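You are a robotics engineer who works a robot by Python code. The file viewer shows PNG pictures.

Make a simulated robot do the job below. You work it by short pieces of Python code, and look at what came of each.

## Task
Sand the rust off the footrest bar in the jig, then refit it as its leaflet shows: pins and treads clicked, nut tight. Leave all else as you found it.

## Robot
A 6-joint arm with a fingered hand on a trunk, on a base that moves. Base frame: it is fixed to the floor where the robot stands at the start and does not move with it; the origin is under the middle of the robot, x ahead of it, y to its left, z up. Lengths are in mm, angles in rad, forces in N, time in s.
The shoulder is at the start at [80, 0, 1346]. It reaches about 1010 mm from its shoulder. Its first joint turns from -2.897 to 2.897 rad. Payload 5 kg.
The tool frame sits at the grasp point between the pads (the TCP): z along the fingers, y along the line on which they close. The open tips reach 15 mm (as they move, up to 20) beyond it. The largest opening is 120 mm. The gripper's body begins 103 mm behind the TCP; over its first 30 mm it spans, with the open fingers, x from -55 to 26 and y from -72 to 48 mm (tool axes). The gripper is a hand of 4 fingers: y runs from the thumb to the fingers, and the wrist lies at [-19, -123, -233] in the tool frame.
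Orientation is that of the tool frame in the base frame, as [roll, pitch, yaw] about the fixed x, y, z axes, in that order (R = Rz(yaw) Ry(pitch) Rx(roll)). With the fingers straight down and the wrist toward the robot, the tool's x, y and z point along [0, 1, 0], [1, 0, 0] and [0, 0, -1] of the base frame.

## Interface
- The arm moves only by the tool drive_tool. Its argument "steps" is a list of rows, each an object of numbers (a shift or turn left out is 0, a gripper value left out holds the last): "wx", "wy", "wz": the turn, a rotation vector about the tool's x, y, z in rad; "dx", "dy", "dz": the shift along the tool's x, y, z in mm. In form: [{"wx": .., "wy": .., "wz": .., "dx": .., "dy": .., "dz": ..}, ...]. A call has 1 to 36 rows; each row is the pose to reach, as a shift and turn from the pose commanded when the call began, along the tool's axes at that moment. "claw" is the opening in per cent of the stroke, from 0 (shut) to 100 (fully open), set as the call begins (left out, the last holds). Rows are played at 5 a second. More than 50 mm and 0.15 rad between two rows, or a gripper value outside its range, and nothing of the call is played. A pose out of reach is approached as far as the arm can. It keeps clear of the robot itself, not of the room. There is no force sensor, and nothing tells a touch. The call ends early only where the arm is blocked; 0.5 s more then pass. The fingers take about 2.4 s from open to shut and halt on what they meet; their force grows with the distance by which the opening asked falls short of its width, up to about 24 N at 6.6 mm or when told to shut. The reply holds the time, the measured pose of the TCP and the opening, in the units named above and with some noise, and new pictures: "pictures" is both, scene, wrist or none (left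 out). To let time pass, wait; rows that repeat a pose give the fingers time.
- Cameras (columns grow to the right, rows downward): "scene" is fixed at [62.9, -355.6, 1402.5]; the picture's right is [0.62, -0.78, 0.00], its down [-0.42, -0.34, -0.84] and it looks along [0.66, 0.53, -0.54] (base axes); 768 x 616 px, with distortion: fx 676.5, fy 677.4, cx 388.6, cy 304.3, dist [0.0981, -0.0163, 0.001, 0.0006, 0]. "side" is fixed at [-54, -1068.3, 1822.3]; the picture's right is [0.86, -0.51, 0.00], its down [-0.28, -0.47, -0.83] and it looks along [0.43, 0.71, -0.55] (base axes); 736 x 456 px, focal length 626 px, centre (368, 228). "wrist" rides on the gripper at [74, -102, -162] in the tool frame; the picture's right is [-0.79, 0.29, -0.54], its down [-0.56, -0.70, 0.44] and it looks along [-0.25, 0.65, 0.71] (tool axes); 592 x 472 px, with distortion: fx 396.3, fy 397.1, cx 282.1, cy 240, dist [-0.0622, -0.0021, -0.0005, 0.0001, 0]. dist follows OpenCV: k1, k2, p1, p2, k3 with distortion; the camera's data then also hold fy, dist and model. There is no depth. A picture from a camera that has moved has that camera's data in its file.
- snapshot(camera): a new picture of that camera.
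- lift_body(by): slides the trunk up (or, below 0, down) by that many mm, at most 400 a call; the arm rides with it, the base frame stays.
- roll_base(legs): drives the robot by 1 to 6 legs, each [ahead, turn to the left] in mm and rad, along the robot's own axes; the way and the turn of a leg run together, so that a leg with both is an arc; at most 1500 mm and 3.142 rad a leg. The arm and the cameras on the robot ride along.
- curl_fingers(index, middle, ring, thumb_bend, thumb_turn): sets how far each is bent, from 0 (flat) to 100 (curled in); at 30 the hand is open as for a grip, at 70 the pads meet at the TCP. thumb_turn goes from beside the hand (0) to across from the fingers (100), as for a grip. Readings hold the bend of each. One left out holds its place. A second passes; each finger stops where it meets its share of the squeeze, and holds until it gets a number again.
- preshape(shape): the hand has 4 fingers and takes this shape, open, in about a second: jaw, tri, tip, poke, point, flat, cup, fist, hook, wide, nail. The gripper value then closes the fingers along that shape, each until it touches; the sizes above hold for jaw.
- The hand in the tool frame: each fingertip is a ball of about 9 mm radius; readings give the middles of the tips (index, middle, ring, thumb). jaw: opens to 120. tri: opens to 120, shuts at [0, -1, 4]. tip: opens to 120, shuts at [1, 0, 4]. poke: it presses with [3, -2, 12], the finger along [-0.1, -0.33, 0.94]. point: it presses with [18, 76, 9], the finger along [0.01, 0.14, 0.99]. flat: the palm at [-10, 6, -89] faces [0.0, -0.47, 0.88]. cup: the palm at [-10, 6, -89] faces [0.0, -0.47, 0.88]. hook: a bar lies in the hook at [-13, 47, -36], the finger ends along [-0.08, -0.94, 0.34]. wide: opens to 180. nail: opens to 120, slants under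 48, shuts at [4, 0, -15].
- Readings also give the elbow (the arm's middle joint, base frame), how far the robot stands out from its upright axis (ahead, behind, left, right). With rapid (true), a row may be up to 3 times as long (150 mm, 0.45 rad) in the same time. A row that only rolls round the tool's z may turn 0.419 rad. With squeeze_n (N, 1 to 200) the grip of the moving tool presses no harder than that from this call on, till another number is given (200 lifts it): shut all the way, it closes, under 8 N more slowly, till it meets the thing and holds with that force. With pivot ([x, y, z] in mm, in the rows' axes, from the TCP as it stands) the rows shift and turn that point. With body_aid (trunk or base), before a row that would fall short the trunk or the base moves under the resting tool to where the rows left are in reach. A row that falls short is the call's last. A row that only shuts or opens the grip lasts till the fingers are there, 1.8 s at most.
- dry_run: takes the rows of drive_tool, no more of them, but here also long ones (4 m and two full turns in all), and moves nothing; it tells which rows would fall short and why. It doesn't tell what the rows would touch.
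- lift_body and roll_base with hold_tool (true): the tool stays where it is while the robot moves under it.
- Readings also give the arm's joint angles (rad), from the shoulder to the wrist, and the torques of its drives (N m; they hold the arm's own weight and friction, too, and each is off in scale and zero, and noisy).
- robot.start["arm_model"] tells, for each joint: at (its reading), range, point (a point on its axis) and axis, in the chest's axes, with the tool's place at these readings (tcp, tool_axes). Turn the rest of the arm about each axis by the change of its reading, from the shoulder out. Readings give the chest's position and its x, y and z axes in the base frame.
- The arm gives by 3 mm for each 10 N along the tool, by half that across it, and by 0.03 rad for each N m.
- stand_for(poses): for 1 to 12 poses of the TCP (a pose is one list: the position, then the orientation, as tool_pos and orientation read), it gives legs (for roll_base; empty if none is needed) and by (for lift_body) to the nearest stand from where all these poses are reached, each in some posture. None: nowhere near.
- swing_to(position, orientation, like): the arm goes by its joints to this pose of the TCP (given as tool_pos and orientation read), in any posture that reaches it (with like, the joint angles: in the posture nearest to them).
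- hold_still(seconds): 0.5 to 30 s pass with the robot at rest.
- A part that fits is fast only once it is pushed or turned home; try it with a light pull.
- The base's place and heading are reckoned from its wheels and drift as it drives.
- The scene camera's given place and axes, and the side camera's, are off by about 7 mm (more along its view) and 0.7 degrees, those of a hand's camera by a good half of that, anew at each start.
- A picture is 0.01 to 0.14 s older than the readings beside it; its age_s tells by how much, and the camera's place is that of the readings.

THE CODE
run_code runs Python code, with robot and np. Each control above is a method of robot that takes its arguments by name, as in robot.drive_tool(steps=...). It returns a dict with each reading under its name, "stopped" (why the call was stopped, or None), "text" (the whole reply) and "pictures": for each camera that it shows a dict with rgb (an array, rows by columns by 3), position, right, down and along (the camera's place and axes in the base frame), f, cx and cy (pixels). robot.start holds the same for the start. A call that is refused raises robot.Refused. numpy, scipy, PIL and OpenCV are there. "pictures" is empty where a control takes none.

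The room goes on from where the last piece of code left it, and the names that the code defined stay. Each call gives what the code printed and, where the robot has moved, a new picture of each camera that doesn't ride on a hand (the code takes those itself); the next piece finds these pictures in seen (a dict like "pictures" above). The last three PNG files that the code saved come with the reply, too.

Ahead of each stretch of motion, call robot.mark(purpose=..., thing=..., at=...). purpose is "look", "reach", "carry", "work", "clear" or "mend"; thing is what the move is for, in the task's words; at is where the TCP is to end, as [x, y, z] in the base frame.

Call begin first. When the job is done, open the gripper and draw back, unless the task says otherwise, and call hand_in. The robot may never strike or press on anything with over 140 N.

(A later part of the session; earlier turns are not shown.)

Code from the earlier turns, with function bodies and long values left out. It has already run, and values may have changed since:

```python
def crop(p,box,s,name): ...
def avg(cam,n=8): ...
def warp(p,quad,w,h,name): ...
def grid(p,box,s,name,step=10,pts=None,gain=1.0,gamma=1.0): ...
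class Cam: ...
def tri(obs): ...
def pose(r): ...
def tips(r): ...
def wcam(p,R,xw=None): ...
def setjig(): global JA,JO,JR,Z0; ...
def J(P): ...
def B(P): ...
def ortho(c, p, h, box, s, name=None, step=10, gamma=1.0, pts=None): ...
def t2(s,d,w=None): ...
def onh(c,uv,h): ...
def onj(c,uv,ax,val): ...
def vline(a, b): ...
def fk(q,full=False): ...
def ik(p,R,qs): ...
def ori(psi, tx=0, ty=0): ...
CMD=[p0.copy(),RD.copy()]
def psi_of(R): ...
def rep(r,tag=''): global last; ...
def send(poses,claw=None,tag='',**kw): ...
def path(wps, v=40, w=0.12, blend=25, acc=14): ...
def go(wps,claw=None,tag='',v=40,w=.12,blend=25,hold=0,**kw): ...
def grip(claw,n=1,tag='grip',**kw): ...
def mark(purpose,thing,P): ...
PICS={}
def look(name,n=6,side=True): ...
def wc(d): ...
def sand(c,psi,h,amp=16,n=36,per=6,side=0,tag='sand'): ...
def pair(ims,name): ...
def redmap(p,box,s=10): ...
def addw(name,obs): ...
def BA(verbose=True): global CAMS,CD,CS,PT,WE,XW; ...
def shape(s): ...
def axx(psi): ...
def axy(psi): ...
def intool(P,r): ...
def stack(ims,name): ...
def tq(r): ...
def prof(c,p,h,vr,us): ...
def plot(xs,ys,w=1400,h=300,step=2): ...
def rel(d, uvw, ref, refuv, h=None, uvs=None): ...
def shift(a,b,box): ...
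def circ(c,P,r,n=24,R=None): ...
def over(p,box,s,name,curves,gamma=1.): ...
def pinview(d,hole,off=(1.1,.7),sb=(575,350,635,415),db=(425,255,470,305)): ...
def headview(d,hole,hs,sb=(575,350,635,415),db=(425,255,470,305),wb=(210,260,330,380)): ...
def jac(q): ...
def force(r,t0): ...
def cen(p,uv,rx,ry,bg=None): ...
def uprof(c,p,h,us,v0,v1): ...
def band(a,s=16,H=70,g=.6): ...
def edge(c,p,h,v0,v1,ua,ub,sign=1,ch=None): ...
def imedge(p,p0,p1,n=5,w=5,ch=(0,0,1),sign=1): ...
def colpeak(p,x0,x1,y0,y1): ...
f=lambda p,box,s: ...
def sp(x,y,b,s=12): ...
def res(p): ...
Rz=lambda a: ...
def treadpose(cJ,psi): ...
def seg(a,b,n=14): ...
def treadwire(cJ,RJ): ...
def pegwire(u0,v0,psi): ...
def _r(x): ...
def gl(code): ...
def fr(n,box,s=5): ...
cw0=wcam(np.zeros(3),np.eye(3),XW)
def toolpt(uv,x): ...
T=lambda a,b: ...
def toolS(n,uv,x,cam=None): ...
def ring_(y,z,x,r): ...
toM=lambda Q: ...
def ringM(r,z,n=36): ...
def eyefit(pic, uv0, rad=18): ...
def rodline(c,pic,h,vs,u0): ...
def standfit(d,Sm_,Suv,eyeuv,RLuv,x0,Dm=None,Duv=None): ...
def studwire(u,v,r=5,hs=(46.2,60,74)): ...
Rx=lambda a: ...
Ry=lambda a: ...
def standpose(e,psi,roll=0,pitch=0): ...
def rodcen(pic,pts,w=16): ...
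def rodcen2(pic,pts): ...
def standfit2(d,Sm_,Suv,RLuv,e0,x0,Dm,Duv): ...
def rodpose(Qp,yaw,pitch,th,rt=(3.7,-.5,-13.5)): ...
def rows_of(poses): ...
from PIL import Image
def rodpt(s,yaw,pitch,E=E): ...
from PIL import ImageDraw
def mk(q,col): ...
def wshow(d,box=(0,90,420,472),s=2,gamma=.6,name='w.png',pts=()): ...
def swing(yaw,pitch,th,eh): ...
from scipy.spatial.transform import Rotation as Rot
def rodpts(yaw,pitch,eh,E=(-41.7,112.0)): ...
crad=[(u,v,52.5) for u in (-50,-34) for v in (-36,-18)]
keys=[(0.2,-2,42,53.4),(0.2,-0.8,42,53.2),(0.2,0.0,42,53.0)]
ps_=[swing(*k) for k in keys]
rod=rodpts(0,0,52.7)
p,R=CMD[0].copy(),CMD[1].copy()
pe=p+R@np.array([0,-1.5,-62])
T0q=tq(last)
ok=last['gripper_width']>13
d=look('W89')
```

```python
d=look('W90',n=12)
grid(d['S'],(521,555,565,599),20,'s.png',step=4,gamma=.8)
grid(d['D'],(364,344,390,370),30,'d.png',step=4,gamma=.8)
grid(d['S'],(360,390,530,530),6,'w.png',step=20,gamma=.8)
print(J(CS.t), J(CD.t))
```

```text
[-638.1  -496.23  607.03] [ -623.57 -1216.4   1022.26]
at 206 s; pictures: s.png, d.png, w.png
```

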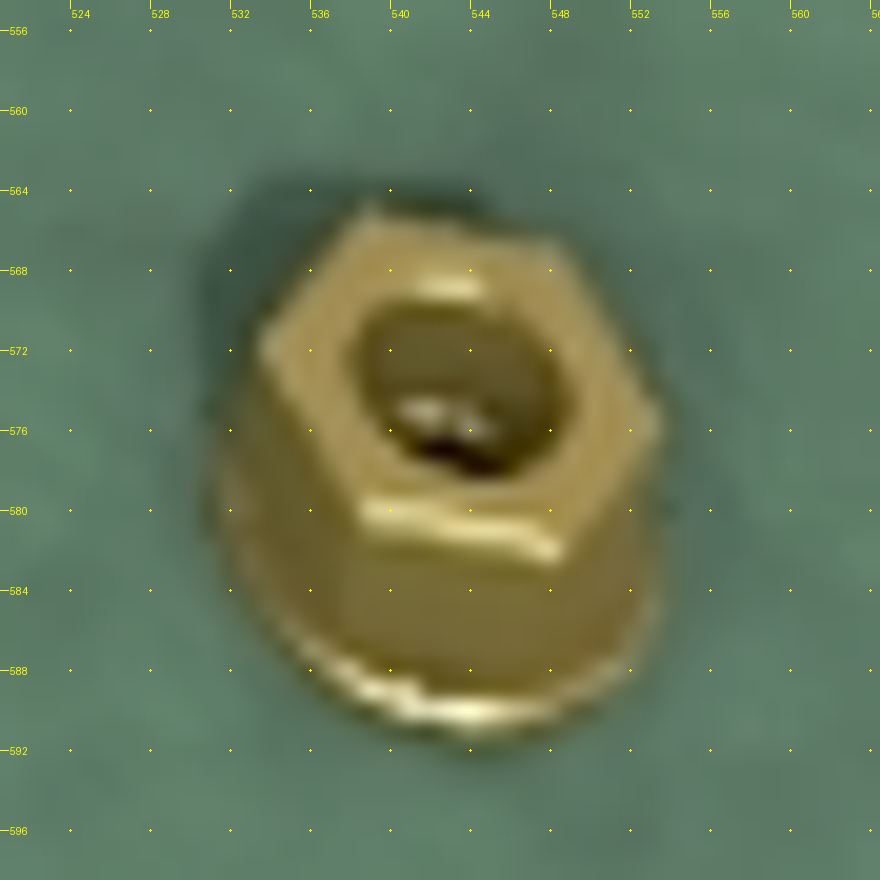

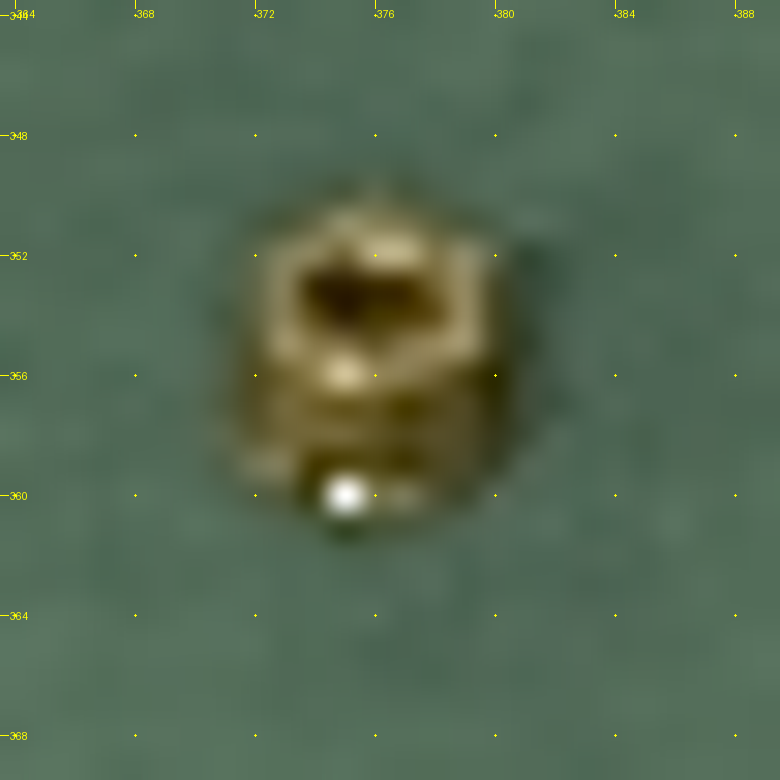

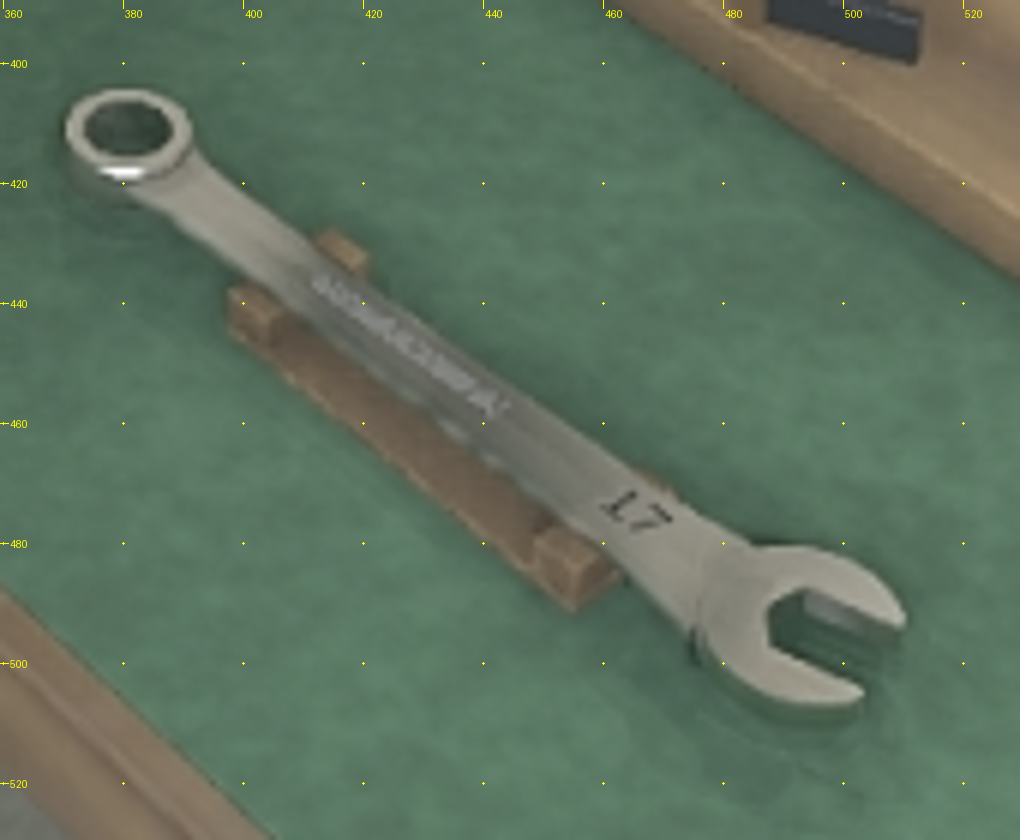

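```python
from scipy.optimize import least_squares
cs=np.array([(538.8,564.9),(548.2,566.6),(553.7,575.4),(548.3,582.4),(538.7,580.3),(533.4,571.7)])
for h in (10,11,12,13):
    P=np.array([onh(CS,c_,h) for c_ in cs]); c0=P.mean(0)
    dd=P-c0; print(h,c0.round(1),np.linalg.norm(dd,axis=1).round(1),np.degrees(np.arctan2(dd[:,1],dd[:,0])).round(1))
X=tri([(CS,cs.mean(0)),(CD,(375.8,353.4))]); print(X, J(X[0]) if isinstance(X,tuple) else J(X))
def hexw(c,h,a,R=9.815):
    return np.array([(c[0]+R*np.cos(np.radians(a+60*i)),c[1]+R*np.sin(np.radians(a+60*i)),h) for i in range(7)])
def circw(c,h,R,n=36):
    return np.array([(c[0]+R*np.cos(t),c[1]+R*np.sin(t),h) for t in np.linspace(0,2*np.pi,n+1)])
def drawJ(cam,pic,box,s,name,curves,gamma=.8):
    im=Image.fromarray(pic['rgb'].astype('uint8')).crop(box).resize((int((box[2]-box[0])*s),int((box[3]-box[1])*s)),Image.BICUBIC)
    a=np.asarray(im).astype(float); a=255*(a/255)**gamma; im=Image.fromarray(a.astype('uint8'))
    dr=ImageDraw.Draw(im)
    for cv,col in curves:
        q=np.array([np.ravel(cam.proj(B(x))) for x in cv]); q=(q+.5-np.array(box[:2]))*s
        if len(q)==1: dr.ellipse([q[0,0]-2,q[0,1]-2,q[0,0]+2,q[0,1]+2],fill=col)
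        else: dr.line([tuple(x) for x in q],fill=col,width=1)
    im.save(name); return im
P=np.array([onh(CS,c_,12) for c_ in cs]); NC=P.mean(0); dd=P-NC
NA=np.degrees(np.angle(np.mean(np.exp(6j*np.arctan2(dd[:,1],dd[:,0]))))/6); print(NC,NA)
cv=[(hexw(NC,12,NA),'red'),(circw(NC,12,5),'cyan'),(circw(NC,0,10.9),'yellow'),(circw(NC,2,10.9),'blue')]
drawJ(CS,d['S'],(521,555,565,599),20,'s.png',cv)
drawJ(CD,d['D'],(364,344,390,370),30,'d.png',cv)
```

```text
10 [-226.6 -275.6   10. ] [10.  10.2  9.9 10.1 10.   9.9] [  64.4    9.9  -52.5 -116.  -170.8  128.2]
11 [-227.3 -275.9   11. ] [10.  10.1  9.9 10.1  9.9  9.8] [  64.4    9.9  -52.5 -116.  -170.8  128.2]
12 [-228.  -276.3   12. ] [10.  10.1  9.9 10.1  9.9  9.8] [  64.4    9.9  -52.5 -116.  -170.8  128.2]
13 [-228.7 -276.7   13. ] [10.  10.1  9.8 10.1  9.9  9.8] [  64.4    9.9  -52.5 -116.  -170.8  128.2]
[ 493.02 -212.01  812.86] [-228.87 -276.8    13.46]
[-227.97 -276.29   12.  ] 7.203219187064729
at 206 s; pictures: s.png, d.png
```

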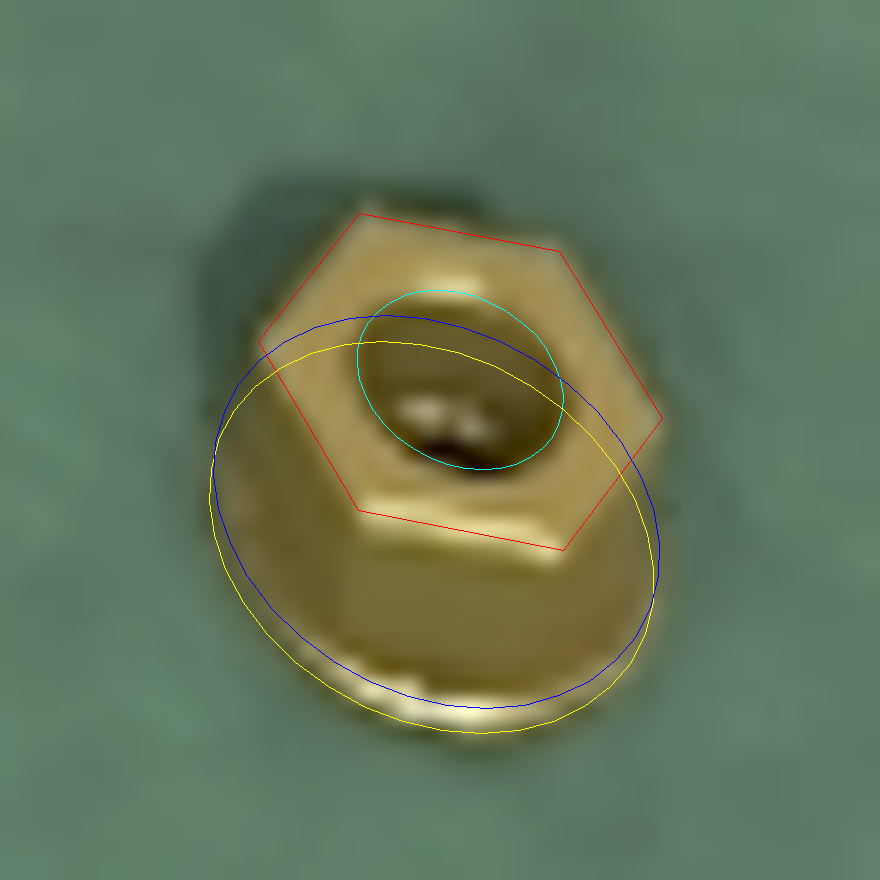

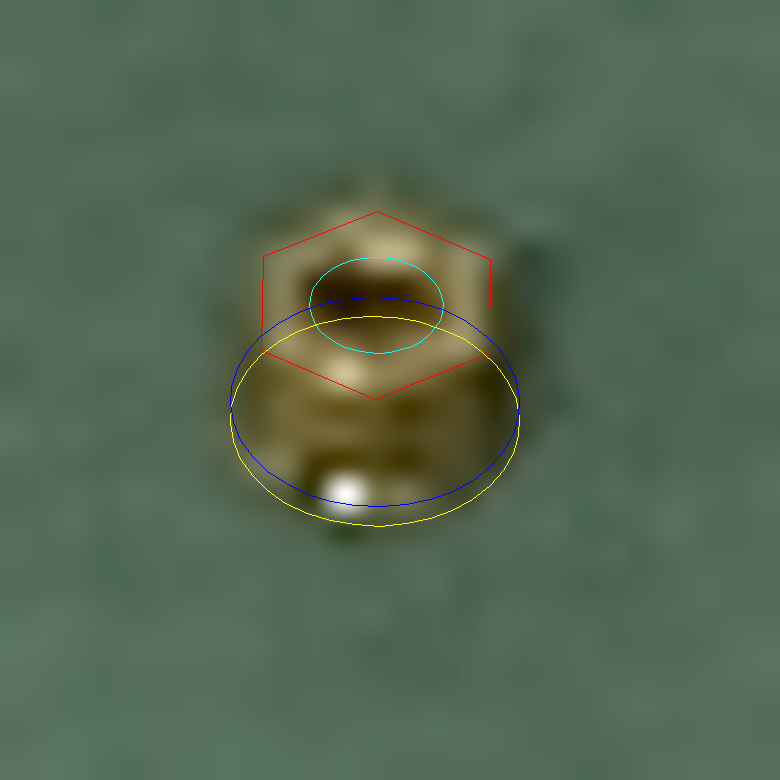

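```python
ST=np.array([-41.9,112.3])
def nailpose(c,hc,psi,pt=(3.7,-1,-15.5)):
    R=ori(psi); return (B(np.array([c[0],c[1],hc]))-R@np.array(pt),R)
for seq in ([(ST,120,0),(ST,100,60),(ST,85,90),(ST,85,100),(ST,85,110),(ST,85,120),(ST,85,130),(ST,85,140),(ST,85,150),(ST,85,160),(ST,85,170),(ST,85,180),(ST,85,190)],
            [(NC,80,0),(NC,60,37),(NC,11,37)],[(NC,80,0),(NC,60,-23),(NC,11,-23)]):
    ps=[nailpose(*a) for a in seq]
    print(robot.dry_run(steps=rows_of(ps))['text']); print()
print(robot.start['arm_model'])
```

```text
would fall short: row 6, 7, 8, 9, 10, 11, 12, 13 (row 6: the arm is stretched; short by 2.0 mm and 0.122 rad; no clear posture reaches the last pose from here; with body_aid the robot looks for a place from which the rows are in reach)
fingertips at the last pose, as now bent (base frame): [[723.0, 138.0, 883.0], [745.0, 155.0, 925.0], [749.0, 176.0, 935.0], [759.0, 140.0, 886.0]]

every row is in reach
fingertips at the last pose, as now bent (base frame): [[510.0, -202.0, 808.0], [498.0, -228.0, 850.0], [504.0, -248.0, 860.0], [478.0, -221.0, 811.0]]

every row is in reach
fingertips at the last pose, as now bent (base frame): [[510.0, -221.0, 808.0], [482.0, -224.0, 850.0], [468.0, -239.0, 860.0], [478.0, -204.0, 811.0]]

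{'at': [-0.97983, 0.41521, 0.0, 2.03924, -0.5777, -1.98793, 0.6154], 'range': [[-2.86234, 2.86234], [-1.15192, 2.16421], [0.0, 0.0], [0.03491, 2.56563], [-2.86234, 2.86234], [-2.00713, 2.00713], [-3.00197, 3.00197]], 'point': [[79.9, -0.2, 105.1], [79.9, -0.2, 0.1], [107.4, 40.7, -111.7], [191.2, 165.6, -356.8], [246.3, 247.8, -297.3], [327.9, 369.5, -118.6], [370.0, 369.5, -174.5]], 'axis': [[0.0001, 0.0001, -1.0], [0.8304, -0.5571, 0.0], [0.0, 0.0, 0.0], [0.8304, -0.5571, 0.0], [0.3533, 0.5266, 0.7732], [0.4604, -0.8174, 0.3463], [0.6014, 0.0003, -0.7989]], 'slides': [False, False, False, False, False, False, False], 'tcp': [450.8, 389.1, -351.6], 'tool_axes': [[0.0009, 1.0, 0.0011], [1.0, -0.0009, -0.0005], [-0.0005, 0.0011, -1.0]]}
at 206 s; pictures: scene, side
```

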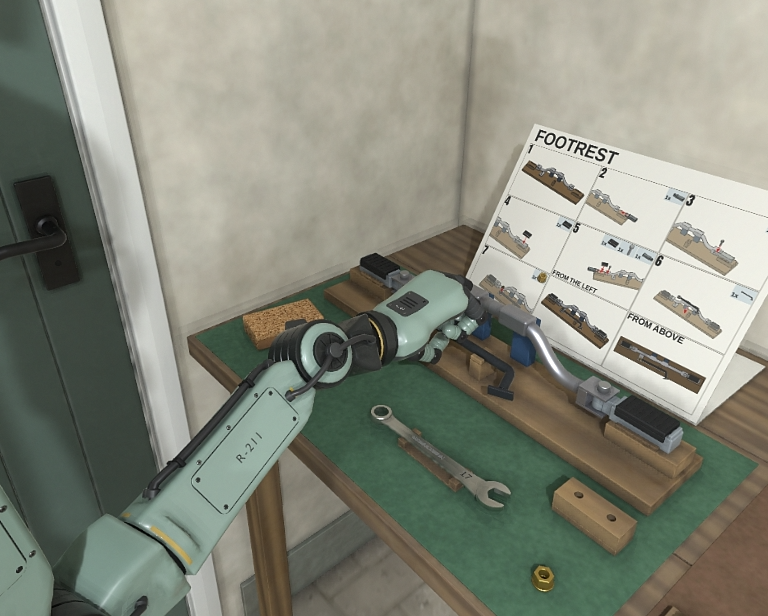

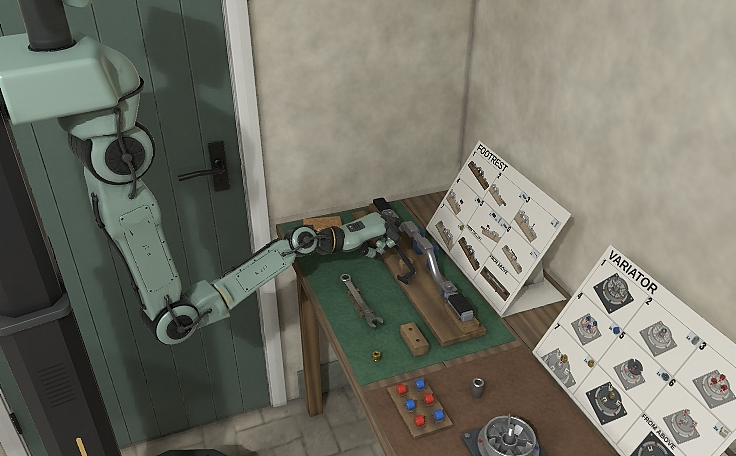

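```python
NC=np.array([-228.5,-276.5,12.5])
pg,Rg=nailpose(NC,11.5,37,pt=(3.9,-1,-15.5))
mark('reach','nut',J(pg))
Rm=Rot.from_matrix(CMD[1])*Rot.from_rotvec(0.55*Rot.from_matrix(CMD[1].T@Rg).as_rotvec())
r=go([(np.array([-165,-150,88.]),Rm.as_matrix()),(J(pg)+[0,0,45],Rg),(J(pg)+[0,0,22],Rg,15)],claw=27,tag='to nut',v=40)
print(last['gripper_width'], last['fingertips'])
d=look('W91')
cv=[(hexw(NC,12.5,NA),'red'),(circw(NC,12.5,5),'cyan'),(circw(NC,0,11),'yellow')]
drawJ(wc(d),d['W'],(200,240,380,420),5,'w.png',cv)
drawJ(CS,d['S'],(480,500,620,616),6,'s.png',cv)
drawJ(CD,d['D'],(340,310,420,380),10,'d.png',cv)
```

```text
to nut t 208.4 J [-225.28 -280.14   18.11] psi 37.0 err [ 0.08 -1.13  0.11] rot(mrad) [-0.6  2.  -0.2] w 32.1 stop None
32.1 [[4.6, 26.3, -13.8], [-12.2, -3.7, -56.7], [-33.2, -7.8, -66.2], [3.1, -25.4, -16.3]]
at 208 s; pictures: scene, side, w.png, s.png, d.png
```

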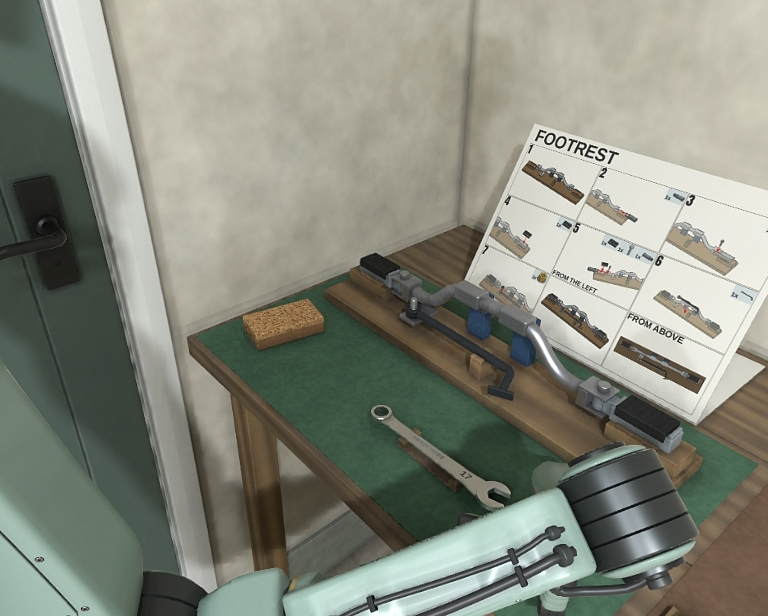

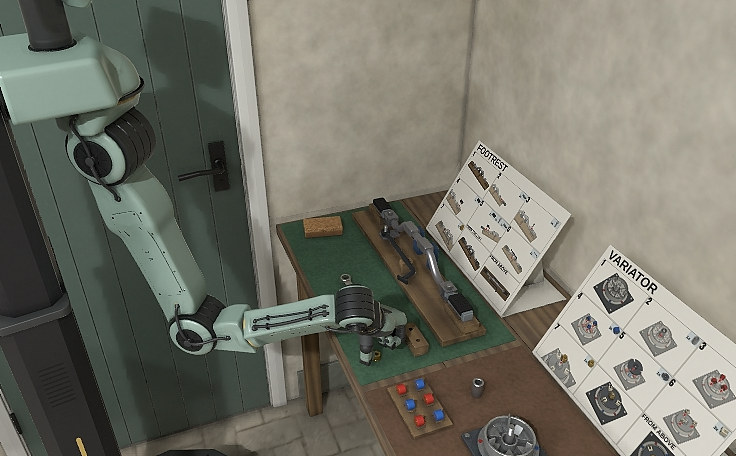

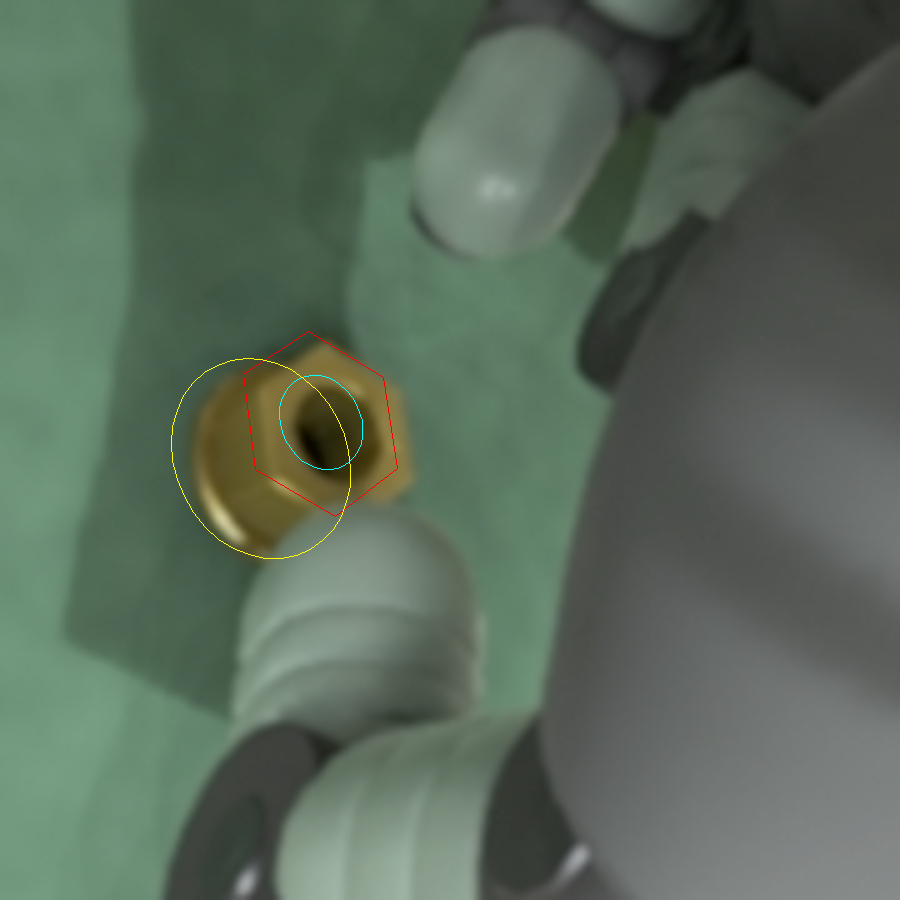

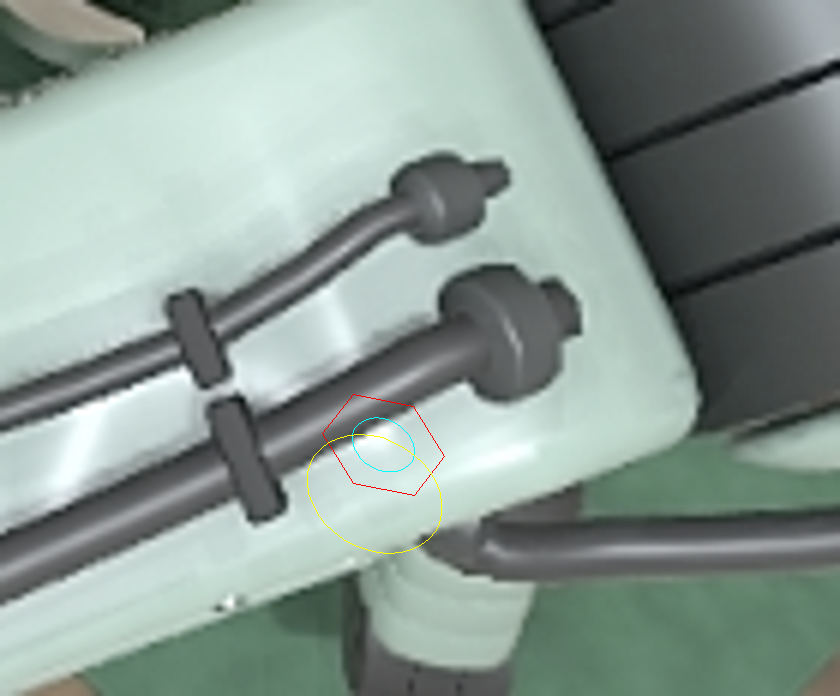

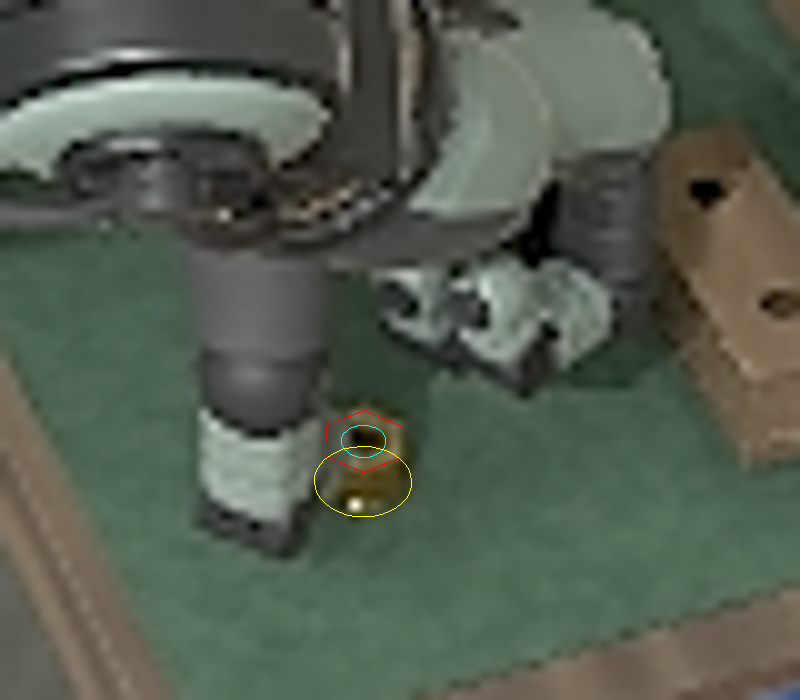

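```python
c=wc(d)
z=np.array([(325,341),(398,386),(414,479),(272,478),(260,385)])/5+np.array([200,240])-.5
for h in (11.5,12.5,13.5,14.5):
    P=np.array([onh(c,q,h) for q in z]); c0=(P[1]+P[3]+P[2]+P[4])/4; dd=P-c0
    print(h,c0.round(1),np.linalg.norm(dd,axis=1).round(1),np.degrees(np.arctan2(dd[:,1],dd[:,0])).round(1))
X=tri([(CS,cs.mean(0)),(CD,(375.8,353.4)),(c,z[1:].mean(0))]); print(J(X))
X=tri([(CS,cs.mean(0)),(c,z[1:].mean(0))]); print(J(X))
N2=onh(c,z[1:].mean(0),12.5)
cv=[(hexw(N2,12.5,NA),'red'),(circw(N2,12.5,5),'cyan'),(circw(N2,0.5,11),'yellow'),(circw(N2,2.5,11),'blue')]
drawJ(wc(d),d['W'],(225,295,300,365),12,'w.png',cv)
```

```text
11.5 [-226.5 -278.1   11.5] [ 9.9  9.9 10.   9.9  9.8] [  66.5    7.8  -53.4 -173.5  127.5]
12.5 [-227.3 -278.1   12.5] [ 9.8  9.8 10.   9.8  9.8] [  66.5    7.8  -53.4 -173.5  127.5]
13.5 [-228.  -278.1   13.5] [9.7 9.8 9.9 9.7 9.7] [  66.5    7.8  -53.4 -173.5  127.5]
14.5 [-228.7 -278.2   14.5] [9.7 9.7 9.8 9.7 9.7] [  66.5    7.8  -53.4 -173.5  127.5]
[-229.46 -277.8    14.82]
[-231.3  -278.23   17.33]
at 208 s; pictures: w.png
```

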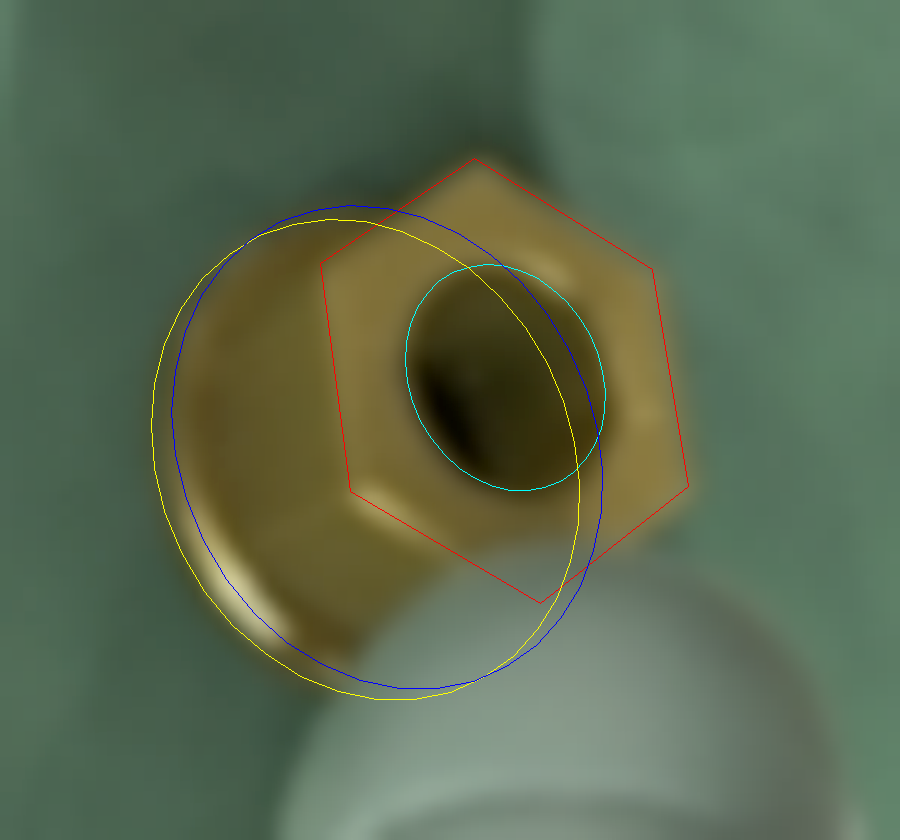

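```python
NC=np.array([-227.6,-278.1,12.6])
pg,Rg=nailpose(NC[:2]+[0.3,1.0],15.5-3.3,37,pt=(3.85,0,-15.5))
print(J(pg))
r=go([(J(pg)+[0,0,8],Rg,8)],tag='down')
T0q=tq(last)
r=go([(J(pg),Rg,4)],tag='down')
print(last['gripper_width'], last['fingertips'], force(last,T0q))
d=look('W92')
cv=[(hexw(NC,12.6,NA),'red'),(circw(NC,12.6,5),'cyan'),(circw(NC,0.5,10.8),'yellow')]
drawJ(wc(d),d['W'],(220,240,360,390),6,'w.png',cv)
drawJ(CD,d['D'],(345,325,415,380),12,'d.png',cv)
```

```text
[-224.98 -280.17   -3.3 ]
down t 209.2 J [-226.6  -281.28    4.71] psi 36.9 err [-1.62 -1.1   0.01] rot(mrad) [-0.6  1.   1.8] w 32.1 stop None
down t 210.1 J [-225.27 -280.75   -2.59] psi 36.9 err [-0.29 -0.57  0.71] rot(mrad) [-0.6  1.   1.8] w 32.4 stop None
32.4 [[4.2, 25.2, -14.2], [-12.2, -3.7, -56.7], [-33.2, -7.8, -66.2], [3.1, -25.4, -16.3]] [-0.6 -0.1 -1.9]
at 210 s; pictures: scene, side, w.png, d.png
```

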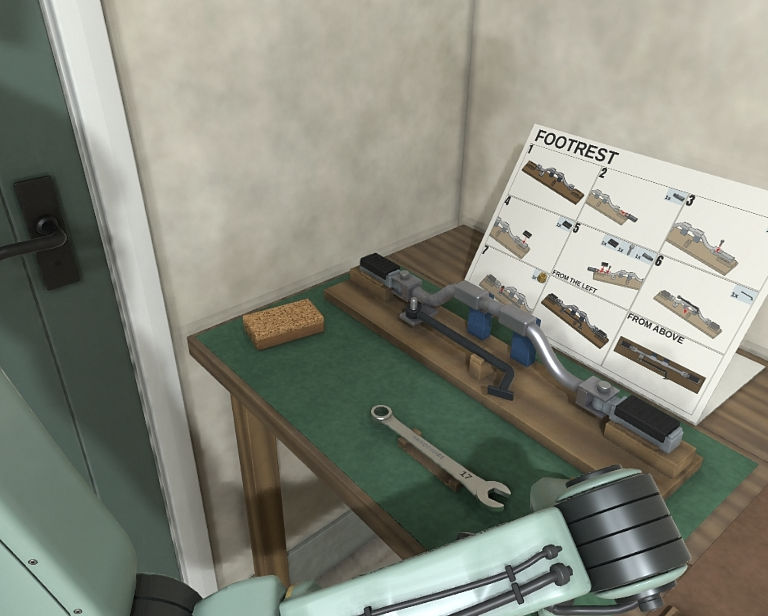

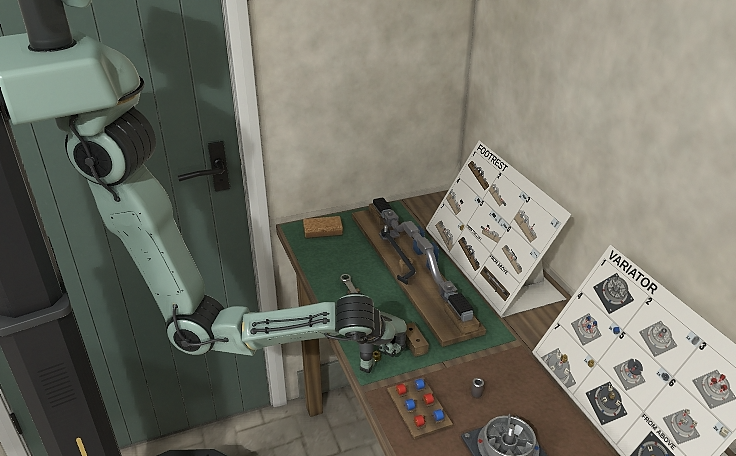

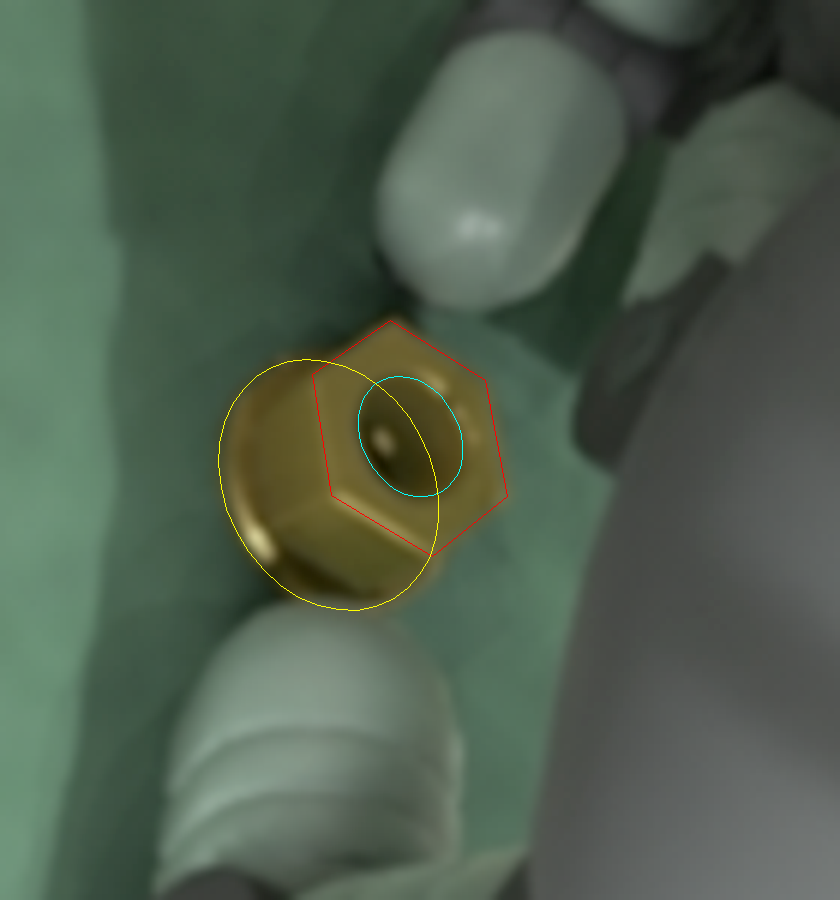

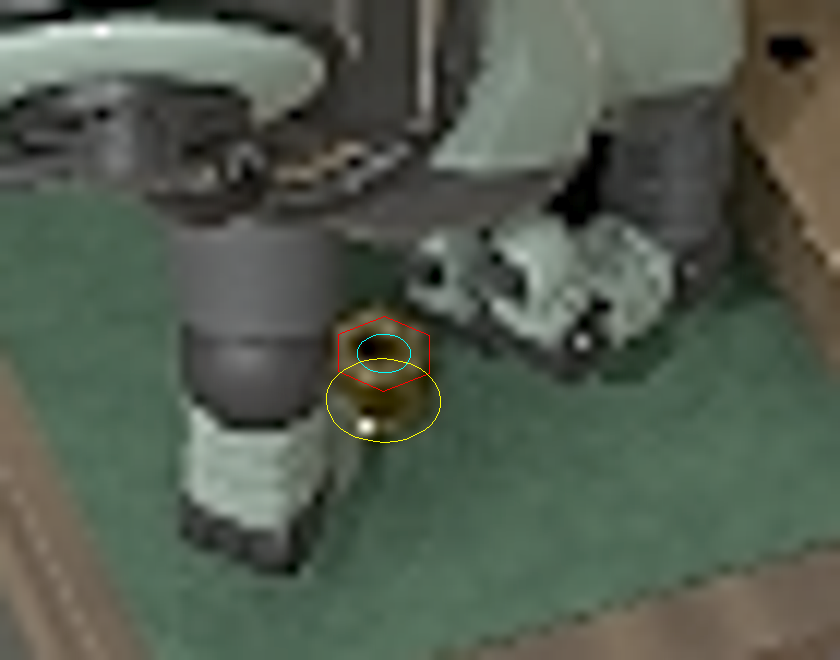

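```python
r=go([(J(pg)+[0,0,-0.9],Rg,4)],tag='settle')
print(last['gripper_width'], last['fingertips'], force(last,T0q))
r=grip(0,1,squeeze_n=5)
print(last['gripper_width'], last['fingertips'], force(last,T0q))
d=look('W93')
drawJ(wc(d),d['W'],(220,240,360,390),6,'w.png',cv)
drawJ(CD,d['D'],(345,325,415,380),12,'d.png',cv)
```

```text
settle t 210.4 J [-225.64 -281.01   -2.59] psi 36.9 err [-0.65 -0.84  1.61] rot(mrad) [-1.6  1.   1.8] w 32.4 stop None
32.4 [[4.3, 26.1, -14.9], [-12.2, -3.7, -56.7], [-33.2, -7.8, -66.2], [3.1, -25.4, -16.3]] [-0.9 -1.3 -3.3]
grip t 211.9 J [-224.75 -282.08   -3.69] psi 36.9 err [ 0.24 -1.9   0.51] rot(mrad) [-0.6  1.   1.8] w 15.3 stop None
 tips [[5.5, 14.7, -15.1], [-12.1, -4.4, -59.1], [-32.9, -7.9, -67.9], [2.7, -20.1, -17.0]] bend [74.0, 95.0, 97.0, 48.0, 100.0]
15.3 [[5.5, 14.7, -15.1], [-12.1, -4.4, -59.1], [-32.9, -7.9, -67.9], [2.7, -20.1, -17.0]] [-2.1 -0.8 -2.8]
at 212 s; pictures: scene, side, w.png, d.png
```

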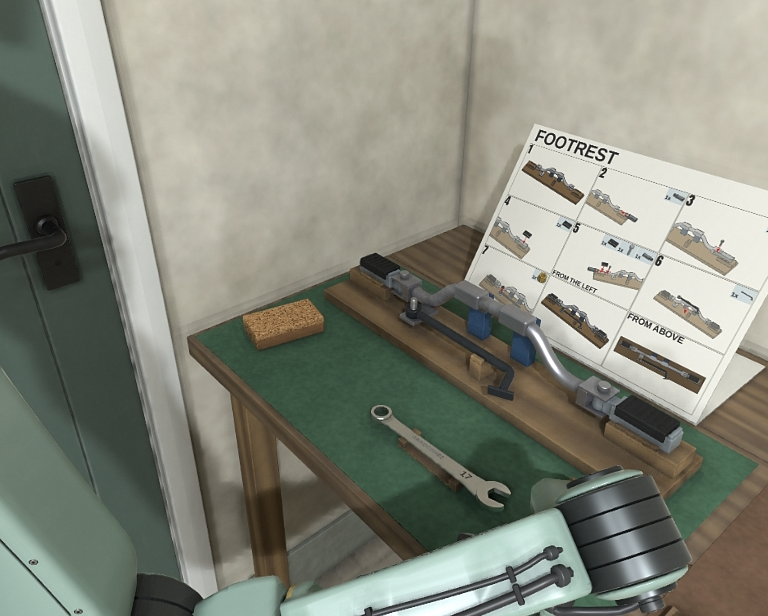

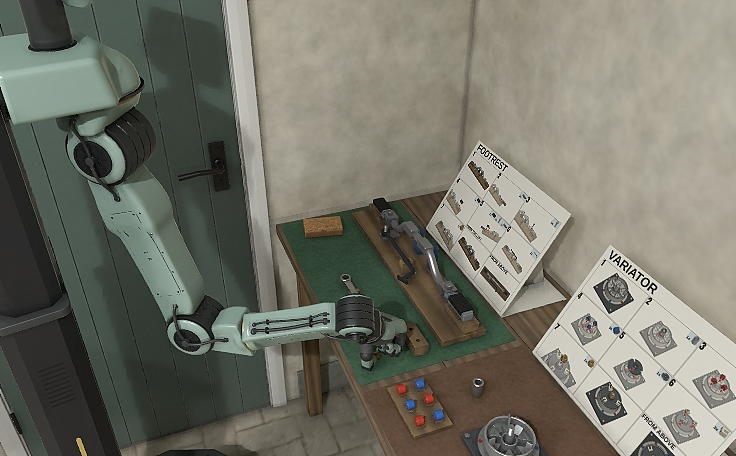

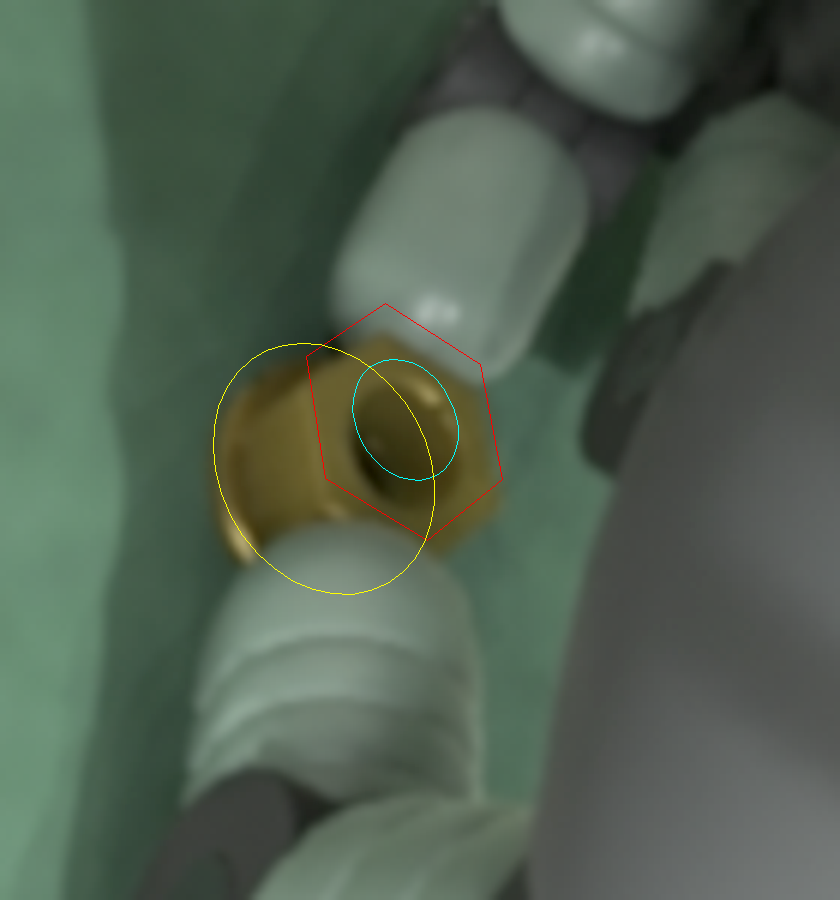

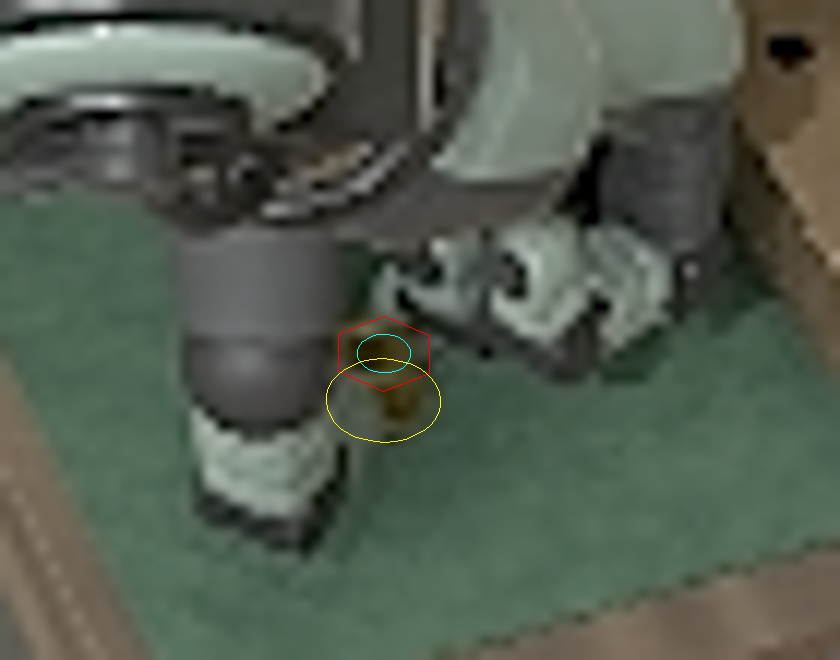

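```python
ph,Rh=nailpose(ST,76+11,105,pt=(4.1,-2.7,-16))
mark('carry','nut',J(ph))
p0=J(CMD[0])
r=go([(p0+[0,0,32],Rg,8)],tag='lift')
print(last['gripper_width'], last['fingertips'])
d=look('W94')
grid(d['W'],(240,270,330,360),10,'w.png',step=10,gamma=.7)
grid(d['D'],(345,315,415,370),12,'d.png',step=10,gamma=.7)
```

```text
lift t 213.2 J [-224.3  -282.31   26.81] psi 36.8 err [ 0.68 -2.13 -0.99] rot(mrad) [0.6 2.  2.8] w 14.0 stop None
14.0 [[4.9, 14.7, -14.0], [-11.1, -3.2, -67.1], [-33.1, -5.9, -75.9], [1.8, -19.1, -15.6]]
at 213 s; pictures: scene, side, w.png, d.png
```

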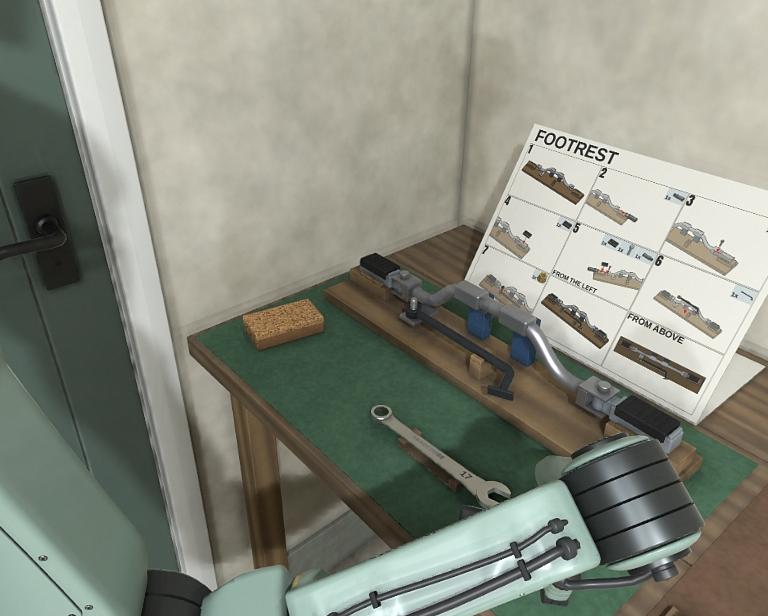

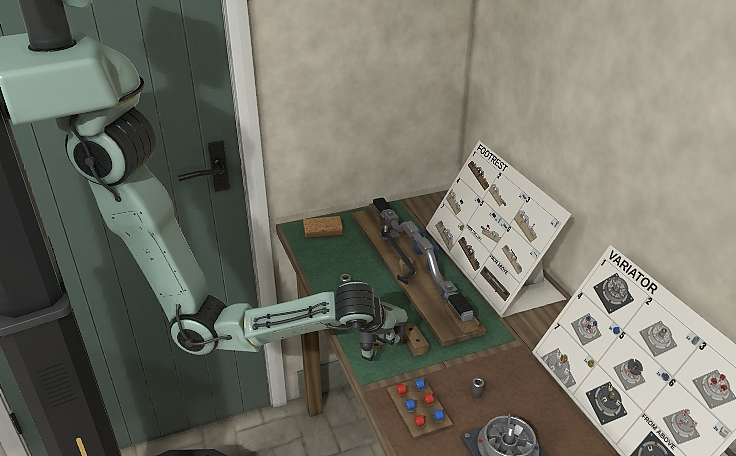

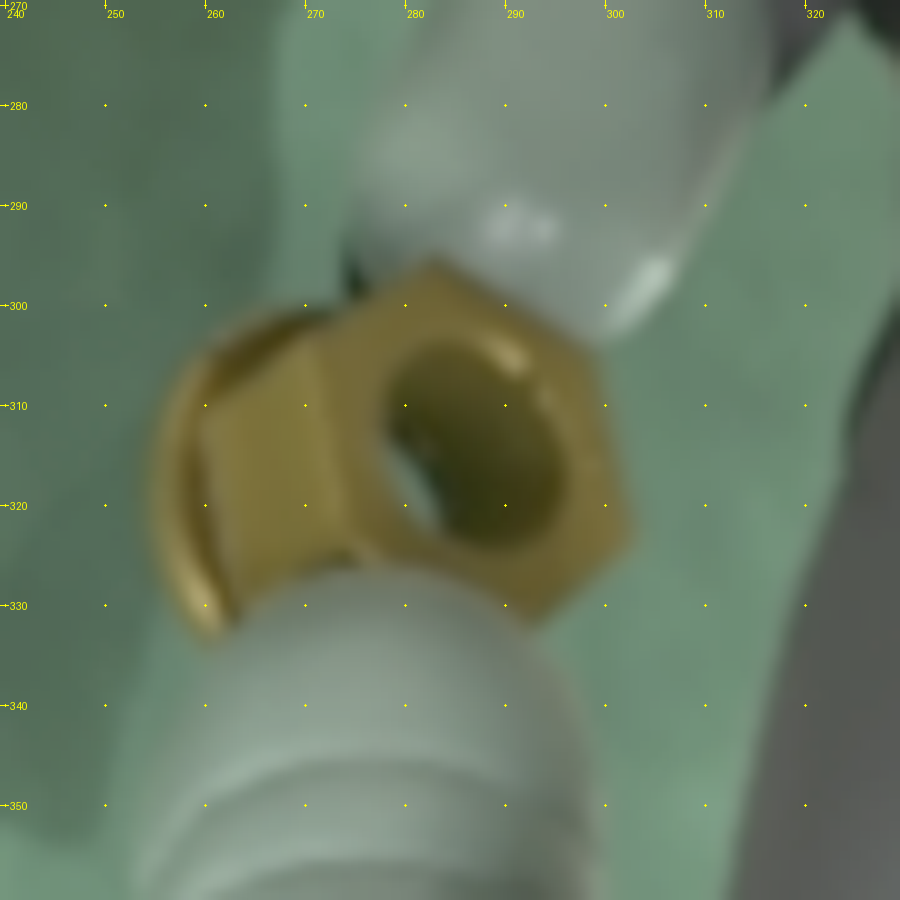

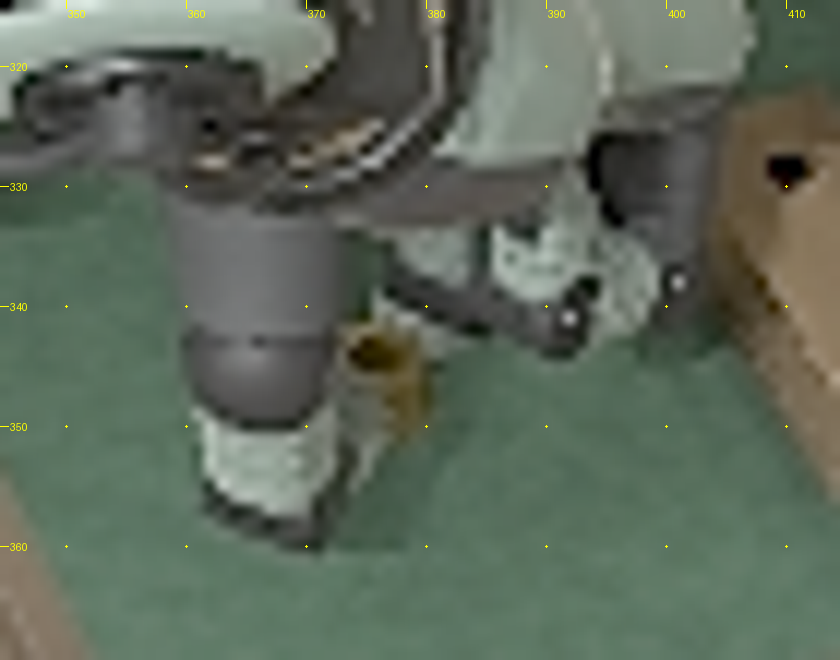

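```python
grid(PICS['W92']['W'],(245,270,335,360),10,'s.png',step=10,gamma=.7)
def camT(d):
    # projection of tool-frame points
    return lambda X: np.ravel(cw0.proj(np.asarray(X,float)))
pj=camT(d)
print(pj([3.5,-2.2,-16]), cw0.t)
def nutR(tx,ty,a): return Rot.from_rotvec(np.radians([tx,ty,0])).as_matrix()@Rot.from_rotvec([0,0,np.radians(a)]).as_matrix()
def nutpt(x,r,ang,z):  # z down from top face
    return x[:3]+nutR(*x[3:6])@np.array([r*np.cos(np.radians(ang)),r*np.sin(np.radians(ang)),z])
x0=np.array([3.5,-2.2,-16,0,0,0.])
for a in range(0,360,60): print(a,pj(nutpt(x0,9.8,a,0)).round(1),pj(nutpt(x0,9.8,a,10)).round(1))
```

```text
[287.91 315.03] [  72.98 -100.39 -164.35]
0 [271.3 304.6] [260.7 311.4]
60 [284.6 295.5] [273.8 302.4]
120 [300.4 305.7] [289.2 312.2]
180 [304.  325.2] [292.5 331.1]
240 [291.3 335.4] [279.9 341.1]
300 [274.4 325. ] [263.4 331.2]
at 213 s; pictures: s.png
```

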